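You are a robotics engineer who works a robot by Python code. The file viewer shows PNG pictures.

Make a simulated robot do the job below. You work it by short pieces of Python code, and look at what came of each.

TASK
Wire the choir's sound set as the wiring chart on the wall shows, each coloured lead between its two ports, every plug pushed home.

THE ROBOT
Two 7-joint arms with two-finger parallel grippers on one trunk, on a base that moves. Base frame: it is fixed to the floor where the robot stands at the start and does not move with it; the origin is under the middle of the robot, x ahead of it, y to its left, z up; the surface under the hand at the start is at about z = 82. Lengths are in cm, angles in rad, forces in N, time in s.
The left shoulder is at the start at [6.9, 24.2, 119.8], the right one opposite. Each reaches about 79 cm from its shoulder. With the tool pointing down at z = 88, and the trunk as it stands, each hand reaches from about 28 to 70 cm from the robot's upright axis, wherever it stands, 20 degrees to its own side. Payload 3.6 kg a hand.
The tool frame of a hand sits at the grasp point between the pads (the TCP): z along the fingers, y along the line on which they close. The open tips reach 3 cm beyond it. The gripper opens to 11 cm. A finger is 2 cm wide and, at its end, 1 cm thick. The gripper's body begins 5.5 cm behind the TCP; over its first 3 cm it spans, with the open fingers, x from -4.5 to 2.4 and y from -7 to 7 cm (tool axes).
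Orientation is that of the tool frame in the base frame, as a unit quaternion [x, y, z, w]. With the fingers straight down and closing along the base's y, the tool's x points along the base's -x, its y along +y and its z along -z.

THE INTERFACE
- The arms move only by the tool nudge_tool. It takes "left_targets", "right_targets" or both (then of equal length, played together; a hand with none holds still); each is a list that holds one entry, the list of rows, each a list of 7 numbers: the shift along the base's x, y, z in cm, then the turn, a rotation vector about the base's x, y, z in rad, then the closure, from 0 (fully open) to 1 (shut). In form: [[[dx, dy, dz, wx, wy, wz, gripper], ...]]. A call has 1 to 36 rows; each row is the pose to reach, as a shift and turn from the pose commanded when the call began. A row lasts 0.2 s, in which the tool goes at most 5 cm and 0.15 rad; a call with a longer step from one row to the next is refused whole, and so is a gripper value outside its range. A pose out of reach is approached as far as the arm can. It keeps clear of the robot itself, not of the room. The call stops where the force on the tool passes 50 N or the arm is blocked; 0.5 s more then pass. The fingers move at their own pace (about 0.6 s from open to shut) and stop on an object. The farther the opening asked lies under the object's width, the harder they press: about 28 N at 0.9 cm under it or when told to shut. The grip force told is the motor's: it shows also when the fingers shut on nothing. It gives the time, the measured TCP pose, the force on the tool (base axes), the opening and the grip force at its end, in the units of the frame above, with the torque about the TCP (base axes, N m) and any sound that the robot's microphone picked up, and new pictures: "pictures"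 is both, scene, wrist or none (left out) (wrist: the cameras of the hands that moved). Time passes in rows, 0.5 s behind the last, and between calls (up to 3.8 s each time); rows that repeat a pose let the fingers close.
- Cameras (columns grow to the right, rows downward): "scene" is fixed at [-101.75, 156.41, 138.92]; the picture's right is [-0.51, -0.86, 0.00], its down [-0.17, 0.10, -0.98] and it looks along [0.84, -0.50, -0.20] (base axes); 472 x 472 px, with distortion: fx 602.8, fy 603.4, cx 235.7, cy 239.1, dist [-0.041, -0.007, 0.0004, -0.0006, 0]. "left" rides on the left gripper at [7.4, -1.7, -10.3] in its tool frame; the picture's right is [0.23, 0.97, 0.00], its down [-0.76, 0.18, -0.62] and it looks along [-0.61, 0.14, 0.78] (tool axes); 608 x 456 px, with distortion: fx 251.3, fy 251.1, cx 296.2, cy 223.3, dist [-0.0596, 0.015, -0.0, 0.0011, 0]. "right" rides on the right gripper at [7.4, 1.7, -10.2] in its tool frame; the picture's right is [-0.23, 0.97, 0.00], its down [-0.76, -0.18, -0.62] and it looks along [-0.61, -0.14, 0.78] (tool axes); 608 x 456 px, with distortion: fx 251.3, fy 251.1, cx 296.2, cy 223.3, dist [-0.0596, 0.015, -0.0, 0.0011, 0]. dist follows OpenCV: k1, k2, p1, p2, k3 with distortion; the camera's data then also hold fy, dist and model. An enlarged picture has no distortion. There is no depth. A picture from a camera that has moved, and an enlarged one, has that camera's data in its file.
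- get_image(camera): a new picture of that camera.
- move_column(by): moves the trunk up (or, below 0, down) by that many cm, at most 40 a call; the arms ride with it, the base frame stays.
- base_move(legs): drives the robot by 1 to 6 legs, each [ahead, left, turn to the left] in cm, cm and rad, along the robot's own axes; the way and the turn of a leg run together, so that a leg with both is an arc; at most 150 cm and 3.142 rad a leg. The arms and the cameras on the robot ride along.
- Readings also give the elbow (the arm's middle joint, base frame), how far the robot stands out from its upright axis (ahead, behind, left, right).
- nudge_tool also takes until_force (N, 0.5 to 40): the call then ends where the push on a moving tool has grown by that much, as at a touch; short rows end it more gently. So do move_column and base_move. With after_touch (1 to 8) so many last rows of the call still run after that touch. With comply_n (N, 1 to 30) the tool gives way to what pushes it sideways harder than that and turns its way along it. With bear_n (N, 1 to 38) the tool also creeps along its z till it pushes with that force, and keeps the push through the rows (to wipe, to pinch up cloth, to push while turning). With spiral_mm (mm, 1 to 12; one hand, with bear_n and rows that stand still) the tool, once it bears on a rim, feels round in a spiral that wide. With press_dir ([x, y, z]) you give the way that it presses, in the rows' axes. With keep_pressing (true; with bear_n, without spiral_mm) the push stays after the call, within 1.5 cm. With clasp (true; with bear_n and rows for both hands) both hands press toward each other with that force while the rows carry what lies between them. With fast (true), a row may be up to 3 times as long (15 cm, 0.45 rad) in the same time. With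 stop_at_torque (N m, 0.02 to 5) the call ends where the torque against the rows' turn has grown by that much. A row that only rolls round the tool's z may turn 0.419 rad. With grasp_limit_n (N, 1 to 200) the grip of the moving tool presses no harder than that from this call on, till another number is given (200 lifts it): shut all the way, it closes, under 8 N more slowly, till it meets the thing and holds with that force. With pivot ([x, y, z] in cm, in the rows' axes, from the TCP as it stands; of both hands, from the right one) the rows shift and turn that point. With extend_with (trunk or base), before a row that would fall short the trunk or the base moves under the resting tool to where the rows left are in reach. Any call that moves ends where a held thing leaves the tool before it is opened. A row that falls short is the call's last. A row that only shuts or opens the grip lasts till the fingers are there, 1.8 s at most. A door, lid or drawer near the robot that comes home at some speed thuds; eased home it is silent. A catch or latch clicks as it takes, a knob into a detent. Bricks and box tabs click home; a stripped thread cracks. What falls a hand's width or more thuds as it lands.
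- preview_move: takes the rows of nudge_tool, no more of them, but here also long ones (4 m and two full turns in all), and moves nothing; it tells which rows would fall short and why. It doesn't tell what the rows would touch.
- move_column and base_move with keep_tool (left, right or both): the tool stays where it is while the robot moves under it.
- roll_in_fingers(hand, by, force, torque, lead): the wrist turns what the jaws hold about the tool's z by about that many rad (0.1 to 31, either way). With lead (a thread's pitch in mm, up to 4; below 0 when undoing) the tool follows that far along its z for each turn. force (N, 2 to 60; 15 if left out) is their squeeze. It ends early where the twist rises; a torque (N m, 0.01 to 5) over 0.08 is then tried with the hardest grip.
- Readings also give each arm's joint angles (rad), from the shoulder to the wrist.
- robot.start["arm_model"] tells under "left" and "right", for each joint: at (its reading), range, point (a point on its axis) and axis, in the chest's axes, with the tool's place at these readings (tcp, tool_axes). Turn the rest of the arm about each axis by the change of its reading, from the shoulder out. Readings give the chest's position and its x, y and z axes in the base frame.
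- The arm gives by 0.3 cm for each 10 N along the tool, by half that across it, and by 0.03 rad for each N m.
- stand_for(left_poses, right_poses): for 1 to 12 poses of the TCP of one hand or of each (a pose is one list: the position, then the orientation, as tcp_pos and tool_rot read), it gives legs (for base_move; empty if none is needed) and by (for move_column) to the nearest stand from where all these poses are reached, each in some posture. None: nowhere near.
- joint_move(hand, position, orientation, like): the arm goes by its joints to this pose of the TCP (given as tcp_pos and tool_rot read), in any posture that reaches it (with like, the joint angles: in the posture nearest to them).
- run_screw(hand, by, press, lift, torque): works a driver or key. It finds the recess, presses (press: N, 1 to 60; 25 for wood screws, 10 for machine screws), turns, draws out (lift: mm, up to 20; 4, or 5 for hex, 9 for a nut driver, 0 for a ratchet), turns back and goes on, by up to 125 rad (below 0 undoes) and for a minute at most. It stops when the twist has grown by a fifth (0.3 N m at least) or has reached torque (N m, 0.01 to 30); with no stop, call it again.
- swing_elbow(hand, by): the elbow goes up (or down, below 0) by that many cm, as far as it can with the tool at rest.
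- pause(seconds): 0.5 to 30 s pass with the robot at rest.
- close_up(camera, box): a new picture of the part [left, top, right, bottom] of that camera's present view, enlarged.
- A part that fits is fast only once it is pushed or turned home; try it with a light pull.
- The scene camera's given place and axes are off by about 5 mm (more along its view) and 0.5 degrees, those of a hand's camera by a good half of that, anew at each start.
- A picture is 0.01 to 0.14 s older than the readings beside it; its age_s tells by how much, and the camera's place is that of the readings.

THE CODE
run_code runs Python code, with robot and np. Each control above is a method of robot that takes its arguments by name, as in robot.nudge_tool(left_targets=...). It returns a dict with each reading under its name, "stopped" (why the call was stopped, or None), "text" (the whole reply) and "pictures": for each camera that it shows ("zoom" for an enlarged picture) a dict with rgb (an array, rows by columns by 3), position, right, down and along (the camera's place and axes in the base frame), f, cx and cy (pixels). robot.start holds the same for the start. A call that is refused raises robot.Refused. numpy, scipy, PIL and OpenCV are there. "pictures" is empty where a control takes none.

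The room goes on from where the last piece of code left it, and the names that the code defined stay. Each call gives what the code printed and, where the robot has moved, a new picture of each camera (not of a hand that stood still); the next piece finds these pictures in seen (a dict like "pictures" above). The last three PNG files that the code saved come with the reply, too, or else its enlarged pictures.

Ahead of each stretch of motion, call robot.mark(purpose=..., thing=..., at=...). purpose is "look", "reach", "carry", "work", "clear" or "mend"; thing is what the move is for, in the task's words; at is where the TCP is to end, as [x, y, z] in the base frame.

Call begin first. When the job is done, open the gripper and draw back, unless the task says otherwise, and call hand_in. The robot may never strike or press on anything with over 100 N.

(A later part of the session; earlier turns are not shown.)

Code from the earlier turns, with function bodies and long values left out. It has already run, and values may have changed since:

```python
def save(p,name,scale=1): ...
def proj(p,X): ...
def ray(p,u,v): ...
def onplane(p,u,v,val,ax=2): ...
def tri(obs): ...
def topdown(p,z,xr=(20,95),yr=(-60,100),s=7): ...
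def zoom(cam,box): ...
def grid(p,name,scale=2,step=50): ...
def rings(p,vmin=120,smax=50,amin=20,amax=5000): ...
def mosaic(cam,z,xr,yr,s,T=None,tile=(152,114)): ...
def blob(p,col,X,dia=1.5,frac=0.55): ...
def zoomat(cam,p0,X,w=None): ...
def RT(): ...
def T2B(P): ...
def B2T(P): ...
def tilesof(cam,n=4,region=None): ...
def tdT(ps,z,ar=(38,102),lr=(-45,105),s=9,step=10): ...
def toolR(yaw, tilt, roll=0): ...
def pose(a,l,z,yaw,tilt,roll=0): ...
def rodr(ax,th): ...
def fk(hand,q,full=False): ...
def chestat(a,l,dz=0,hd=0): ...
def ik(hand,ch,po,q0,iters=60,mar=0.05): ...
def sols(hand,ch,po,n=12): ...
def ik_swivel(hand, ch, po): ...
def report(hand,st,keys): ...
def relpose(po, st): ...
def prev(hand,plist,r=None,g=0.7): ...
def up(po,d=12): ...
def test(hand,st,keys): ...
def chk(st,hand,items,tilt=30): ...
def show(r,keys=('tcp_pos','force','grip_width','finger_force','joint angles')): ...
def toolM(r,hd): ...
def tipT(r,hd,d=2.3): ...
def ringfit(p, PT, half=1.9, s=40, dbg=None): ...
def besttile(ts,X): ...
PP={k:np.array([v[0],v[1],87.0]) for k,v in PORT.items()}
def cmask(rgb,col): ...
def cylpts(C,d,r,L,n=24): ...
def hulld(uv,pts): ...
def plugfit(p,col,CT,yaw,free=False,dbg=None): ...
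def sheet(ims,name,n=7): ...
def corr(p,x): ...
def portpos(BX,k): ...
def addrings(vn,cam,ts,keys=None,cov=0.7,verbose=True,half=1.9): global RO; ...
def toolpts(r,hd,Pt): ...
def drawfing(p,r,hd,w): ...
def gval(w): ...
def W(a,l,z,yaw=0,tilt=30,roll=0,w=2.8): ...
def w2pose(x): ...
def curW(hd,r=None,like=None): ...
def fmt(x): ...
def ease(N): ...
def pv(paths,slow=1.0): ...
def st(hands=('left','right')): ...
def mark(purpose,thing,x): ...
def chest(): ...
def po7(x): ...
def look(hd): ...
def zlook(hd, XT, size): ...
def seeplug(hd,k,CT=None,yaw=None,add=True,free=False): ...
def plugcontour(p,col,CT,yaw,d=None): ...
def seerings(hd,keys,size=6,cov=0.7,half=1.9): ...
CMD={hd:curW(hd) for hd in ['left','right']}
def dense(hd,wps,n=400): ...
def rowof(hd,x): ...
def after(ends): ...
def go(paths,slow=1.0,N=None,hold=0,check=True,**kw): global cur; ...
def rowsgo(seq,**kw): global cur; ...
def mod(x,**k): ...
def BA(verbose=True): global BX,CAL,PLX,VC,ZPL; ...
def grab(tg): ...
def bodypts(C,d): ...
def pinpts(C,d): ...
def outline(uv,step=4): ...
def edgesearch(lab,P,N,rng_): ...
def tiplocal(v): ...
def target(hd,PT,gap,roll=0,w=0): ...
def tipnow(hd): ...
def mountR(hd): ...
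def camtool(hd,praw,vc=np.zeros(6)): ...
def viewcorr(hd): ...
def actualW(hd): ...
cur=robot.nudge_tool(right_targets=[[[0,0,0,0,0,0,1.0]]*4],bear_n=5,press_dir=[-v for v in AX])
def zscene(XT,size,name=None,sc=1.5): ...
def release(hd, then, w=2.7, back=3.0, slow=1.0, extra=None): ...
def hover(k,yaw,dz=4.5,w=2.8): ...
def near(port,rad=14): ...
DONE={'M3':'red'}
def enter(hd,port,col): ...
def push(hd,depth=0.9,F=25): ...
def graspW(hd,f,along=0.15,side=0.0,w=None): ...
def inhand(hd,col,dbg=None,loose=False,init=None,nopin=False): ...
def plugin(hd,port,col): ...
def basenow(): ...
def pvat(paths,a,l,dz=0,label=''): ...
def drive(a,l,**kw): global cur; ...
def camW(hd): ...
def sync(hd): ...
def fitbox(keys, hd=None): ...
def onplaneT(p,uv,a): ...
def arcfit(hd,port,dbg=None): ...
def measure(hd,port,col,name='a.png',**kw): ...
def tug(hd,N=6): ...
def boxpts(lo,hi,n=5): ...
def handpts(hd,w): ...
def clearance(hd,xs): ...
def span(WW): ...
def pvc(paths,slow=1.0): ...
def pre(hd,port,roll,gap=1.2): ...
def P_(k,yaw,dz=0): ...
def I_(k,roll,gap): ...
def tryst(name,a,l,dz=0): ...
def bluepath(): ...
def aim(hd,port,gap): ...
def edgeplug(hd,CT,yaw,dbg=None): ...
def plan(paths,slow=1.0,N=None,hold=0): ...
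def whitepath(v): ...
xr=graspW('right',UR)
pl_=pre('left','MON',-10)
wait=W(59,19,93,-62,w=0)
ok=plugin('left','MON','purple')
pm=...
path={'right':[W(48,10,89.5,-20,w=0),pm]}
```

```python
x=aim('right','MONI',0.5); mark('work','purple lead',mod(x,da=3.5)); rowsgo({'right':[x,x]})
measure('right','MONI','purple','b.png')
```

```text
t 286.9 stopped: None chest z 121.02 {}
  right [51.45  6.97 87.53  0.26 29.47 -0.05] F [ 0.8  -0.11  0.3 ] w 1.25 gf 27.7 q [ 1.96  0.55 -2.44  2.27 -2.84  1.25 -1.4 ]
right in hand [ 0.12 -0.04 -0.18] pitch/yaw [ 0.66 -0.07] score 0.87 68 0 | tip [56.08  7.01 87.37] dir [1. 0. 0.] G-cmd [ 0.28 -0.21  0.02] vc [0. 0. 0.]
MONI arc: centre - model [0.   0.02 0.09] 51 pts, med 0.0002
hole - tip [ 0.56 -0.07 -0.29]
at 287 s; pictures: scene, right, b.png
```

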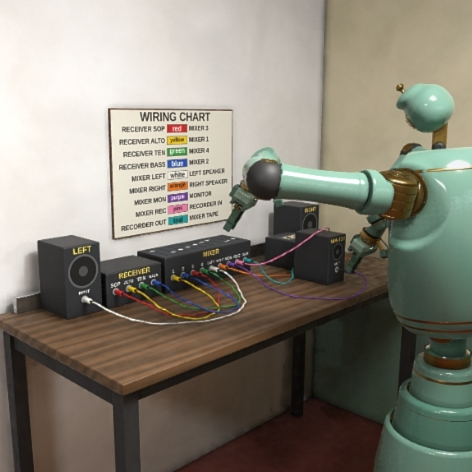

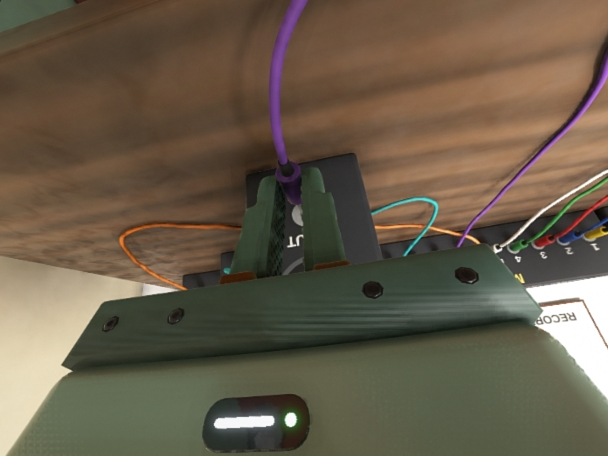

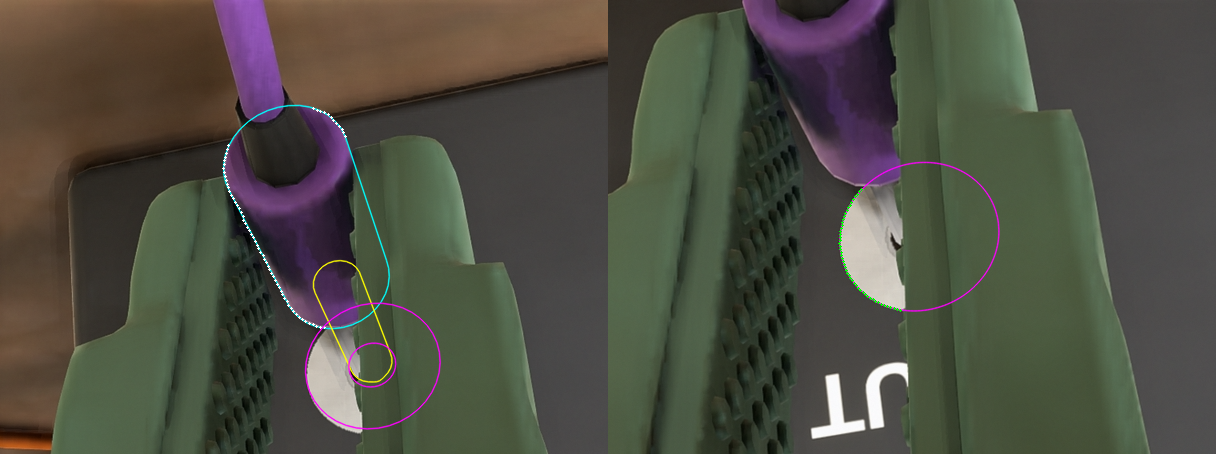

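```python
ok=plugin('right','MONI','purple'); print(ok)
zscene([60,15,88],40,'a.png'); save(zlook('right',PP['MONI']+[-1.5,0,0],9),'b.png')
```

```text
t 288.5 stopped: None chest z 120.96 {}
  right [52.81  7.05 87.21 -0.25 29.32 -0.14] F [-0.96 -2.74  0.4 ] w 1.25 gf 28.5 q [ 1.92  0.58 -2.38  2.23 -2.81  1.26 -1.48]
t 290.7 stopped: None chest z 120.91 {'heard': 'snap'}
  right [55.24  6.94 87.25 -0.32 27.76 -0.27] F [-15.99  -1.22  -0.1 ] w 1.25 gf 27.8 q [ 1.92  0.57 -2.35  2.12 -2.68  1.17 -1.56]
t 291.4 stopped: None chest z 120.82 {}
  right [55.28  7.   87.39 -0.25 29.32 -0.14] F [ 1.67 -1.08  0.  ] w 1.24 gf 28.2 q [ 1.92  0.57 -2.36  2.14 -2.73  1.19 -1.53]
pull 1.7 moved 0.04
True
at 291 s; pictures: scene, right, a.png, b.png
```

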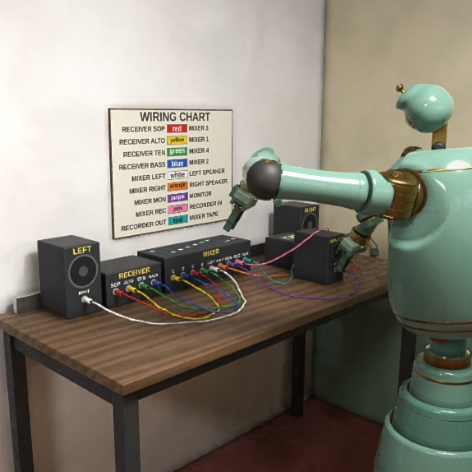

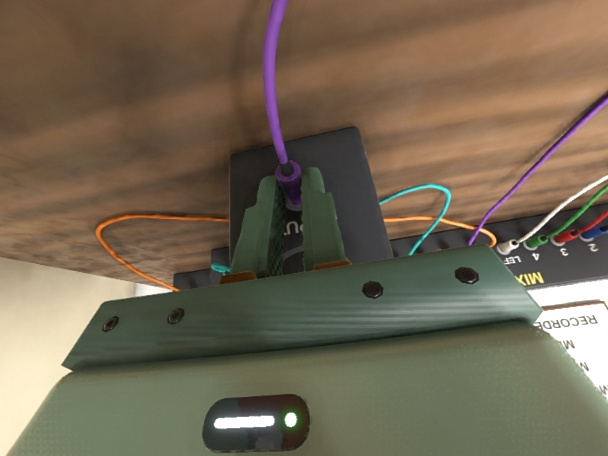

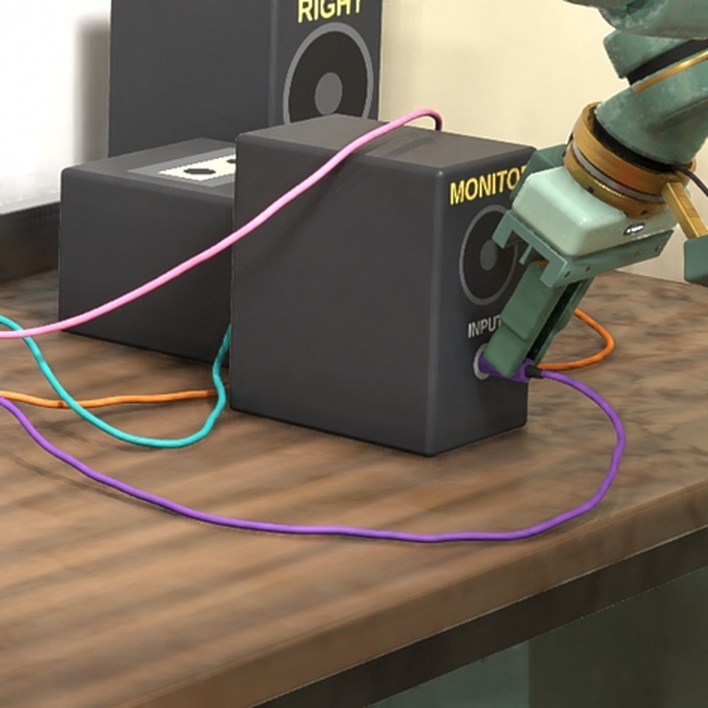

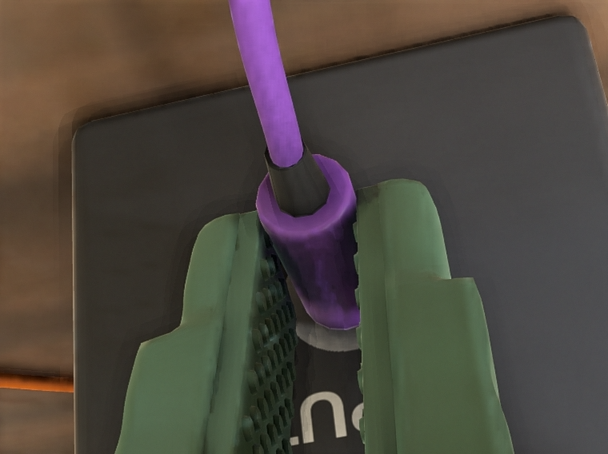

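```python
a0=curW('right')[0]; x0=mod(CMD['right'],da=-0.2); rowsgo({'right':[x0,x0]}); F=B2T(cur['right_force'])[0]; mv=curW('right')[0]-a0; print(F,mv)
if F>3 and mv>-0.3:
    x=W(53,-14,104,-5,w=11); mark('clear','purple lead',x)
    release('right',[W(50.5,0,97,-3,30,0,5),x],extra={'left':[mod(CMD['left'],dz=2,w=11)]})
    zscene([82,72,86],42,'a.png'); zscene([76,25,86],52,'b.png'); save(zlook('right',[79,-9,87],34),'c.png',1.5)
print(DONE)
```

```text
t 291.9 stopped: None chest z 120.85 {}
  right [55.26  7.   87.36 -0.25 29.78 -0.2 ] F [ 8.48 -1.59  0.5 ] w 1.24 gf 28.2 q [ 1.92  0.57 -2.36  2.15 -2.76  1.2  -1.52]
8.479961321217306 -0.0179711370395097
t 295.4 stopped: None chest z 120.63 {}
  right [ 53.09 -14.12 103.92  -4.85  29.84   0.42] F [-0.29  0.08  1.1 ] w 11.03 gf 0.0 q [ 2.38  1.5  -2.18  2.27 -2.32  1.49 -2.66]
  left [ 61.76  55.49 109.05  24.68  30.07  -0.46] F [0.23 0.46 0.1 ] w 11.01 gf 0.0 q [ 1.98  1.   -1.67  1.97 -2.48  1.86 -2.35]
{'M3': 'red', 'SOP': 'red', 'M1': 'yellow', 'ALTO': 'yellow', 'RIGHT': 'orange', 'RS': 'orange', 'IN': 'pink', 'REC': 'pink', 'M4': 'green', 'TEN': 'green', 'M2': 'blue', 'BASS': 'blue', 'LEFT': 'white', 'LS': 'white', 'TAPE': 'teal', 'OUT': 'teal', 'MON': 'purple', 'MONI': 'purple'}
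at 295 s; pictures: scene, right, left, a.png, b.png, c.png
```

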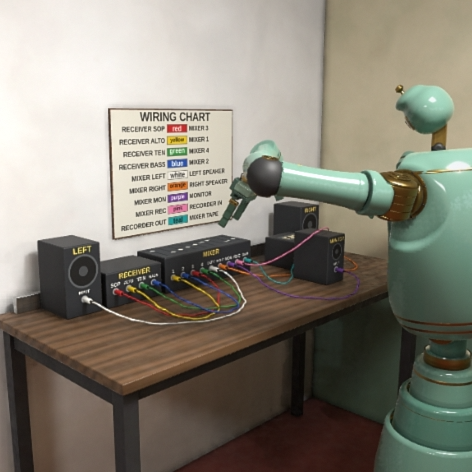

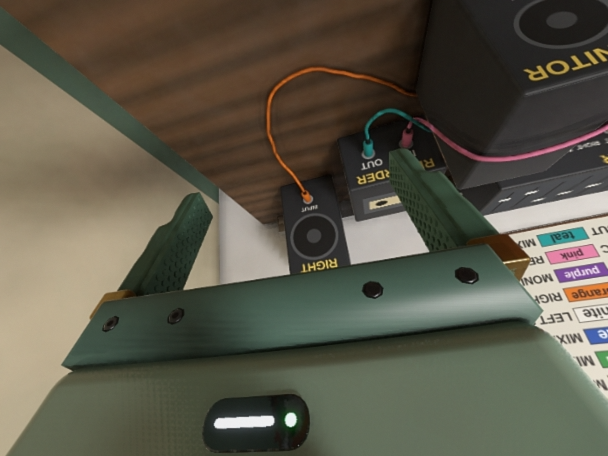

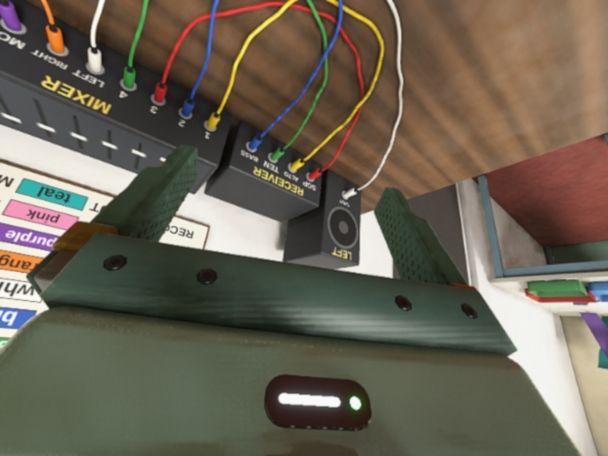

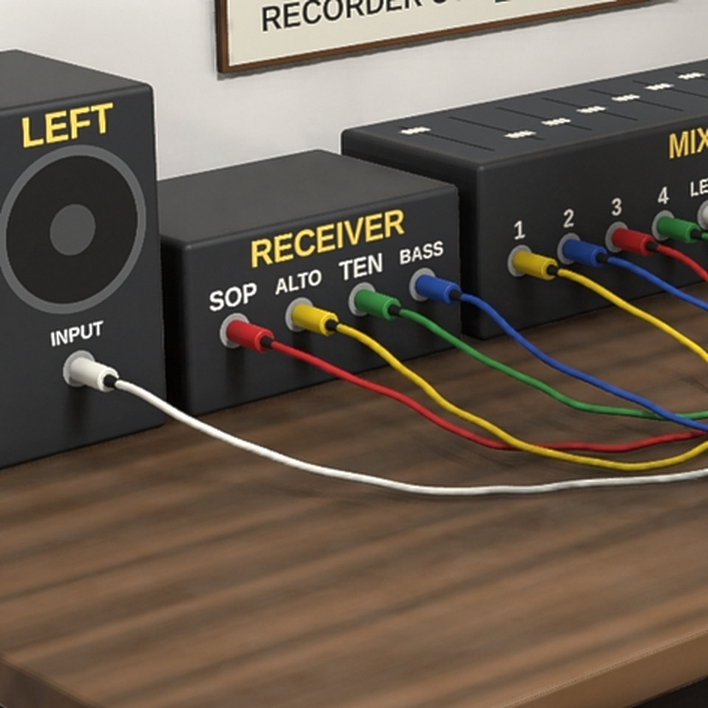

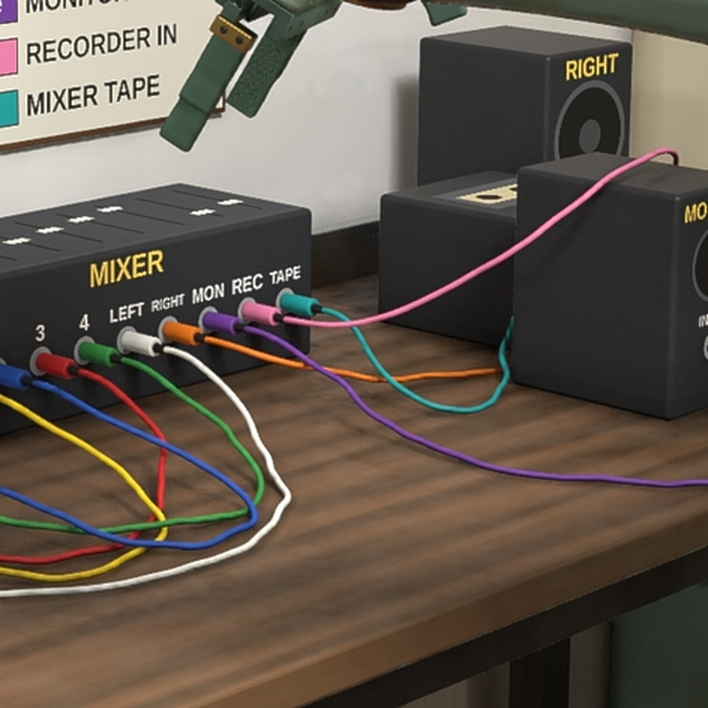

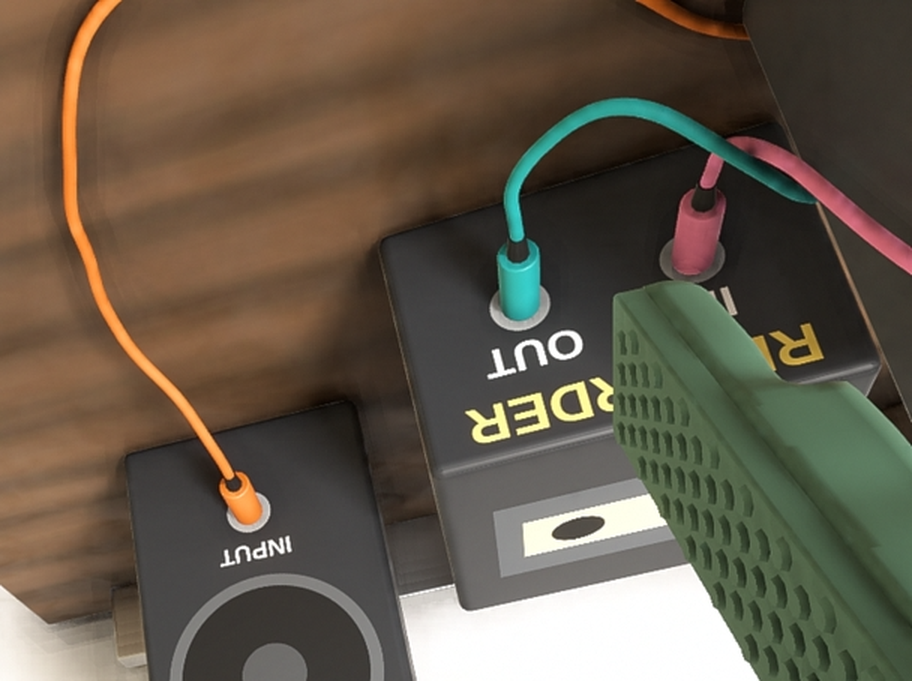

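```python
zscene([55,7,87],18,'a.png'); zscene([87,36,87],34,'b.png',2); save(zlook('left',[87,45,87],34),'c.png',1.5)
```

```text
at 295 s; pictures: a.png, b.png, c.png
```

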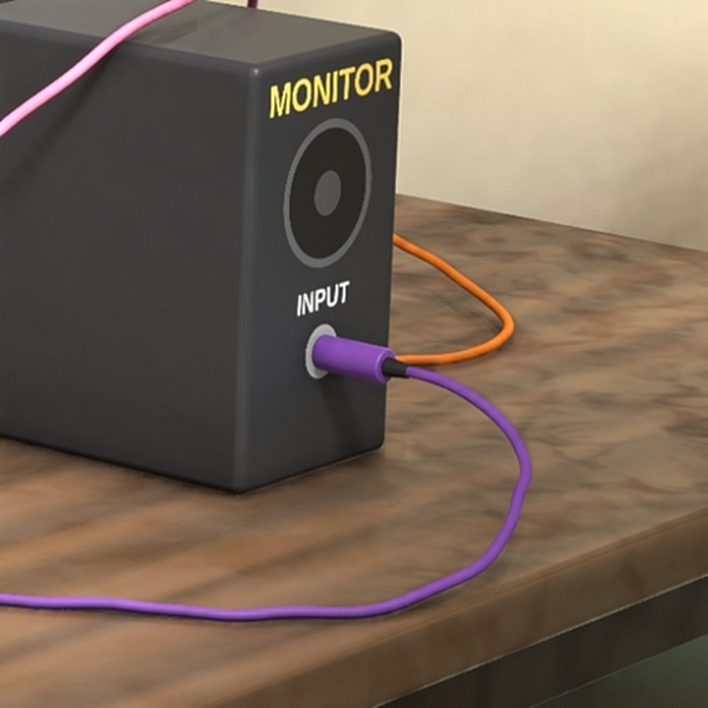

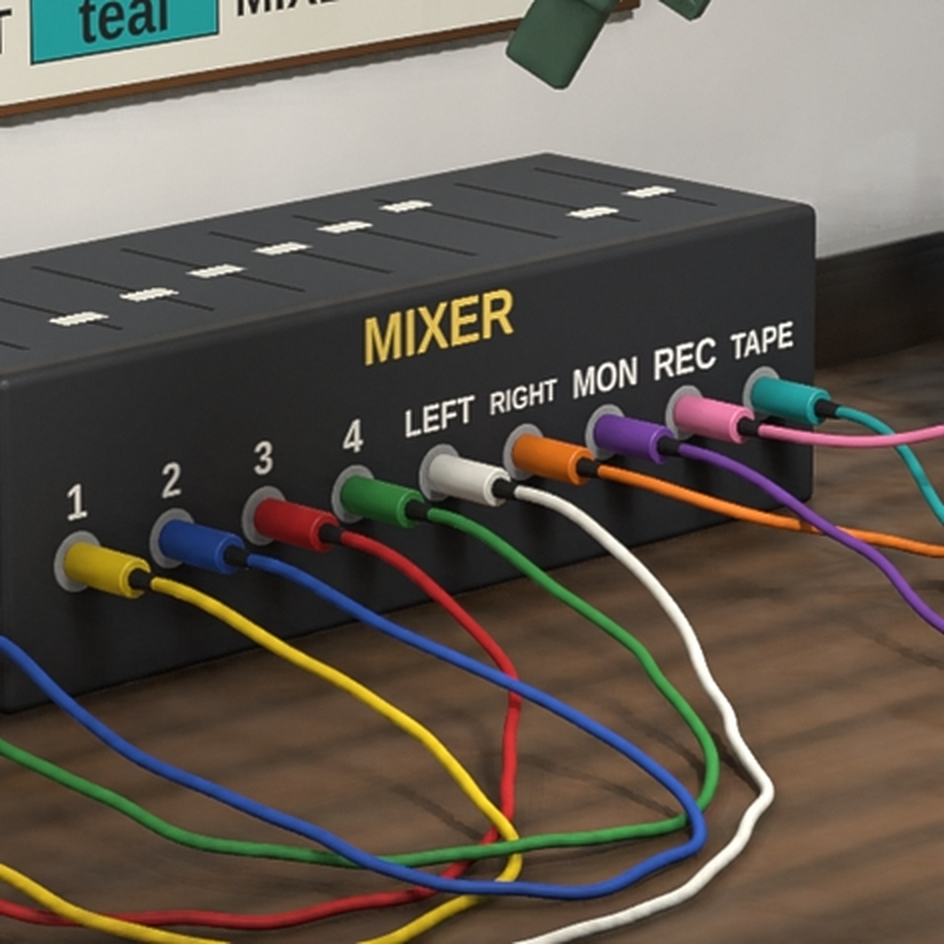

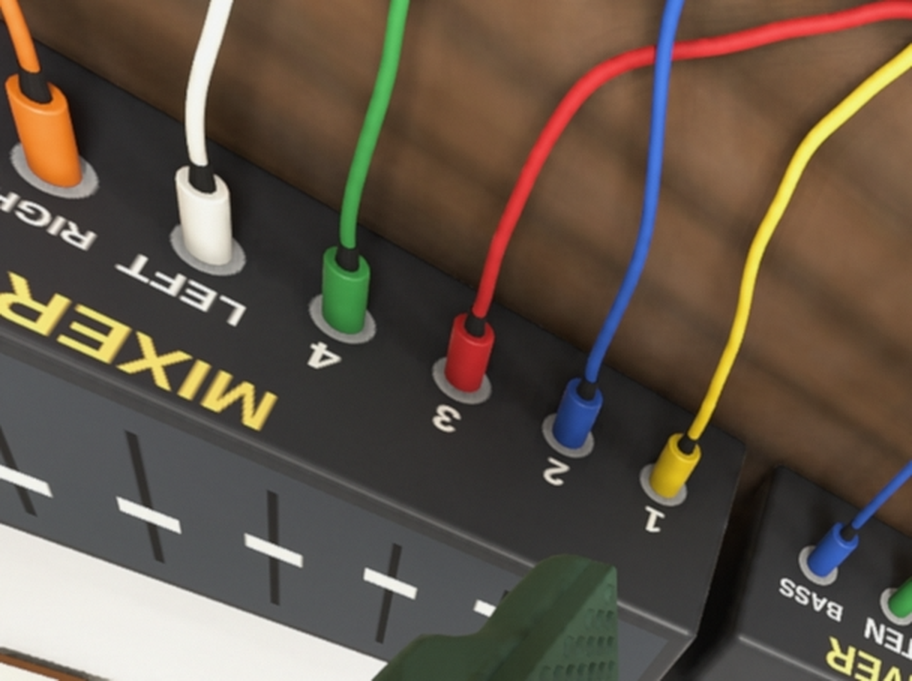

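Request:
hand_in()

```text
Handed in.
```

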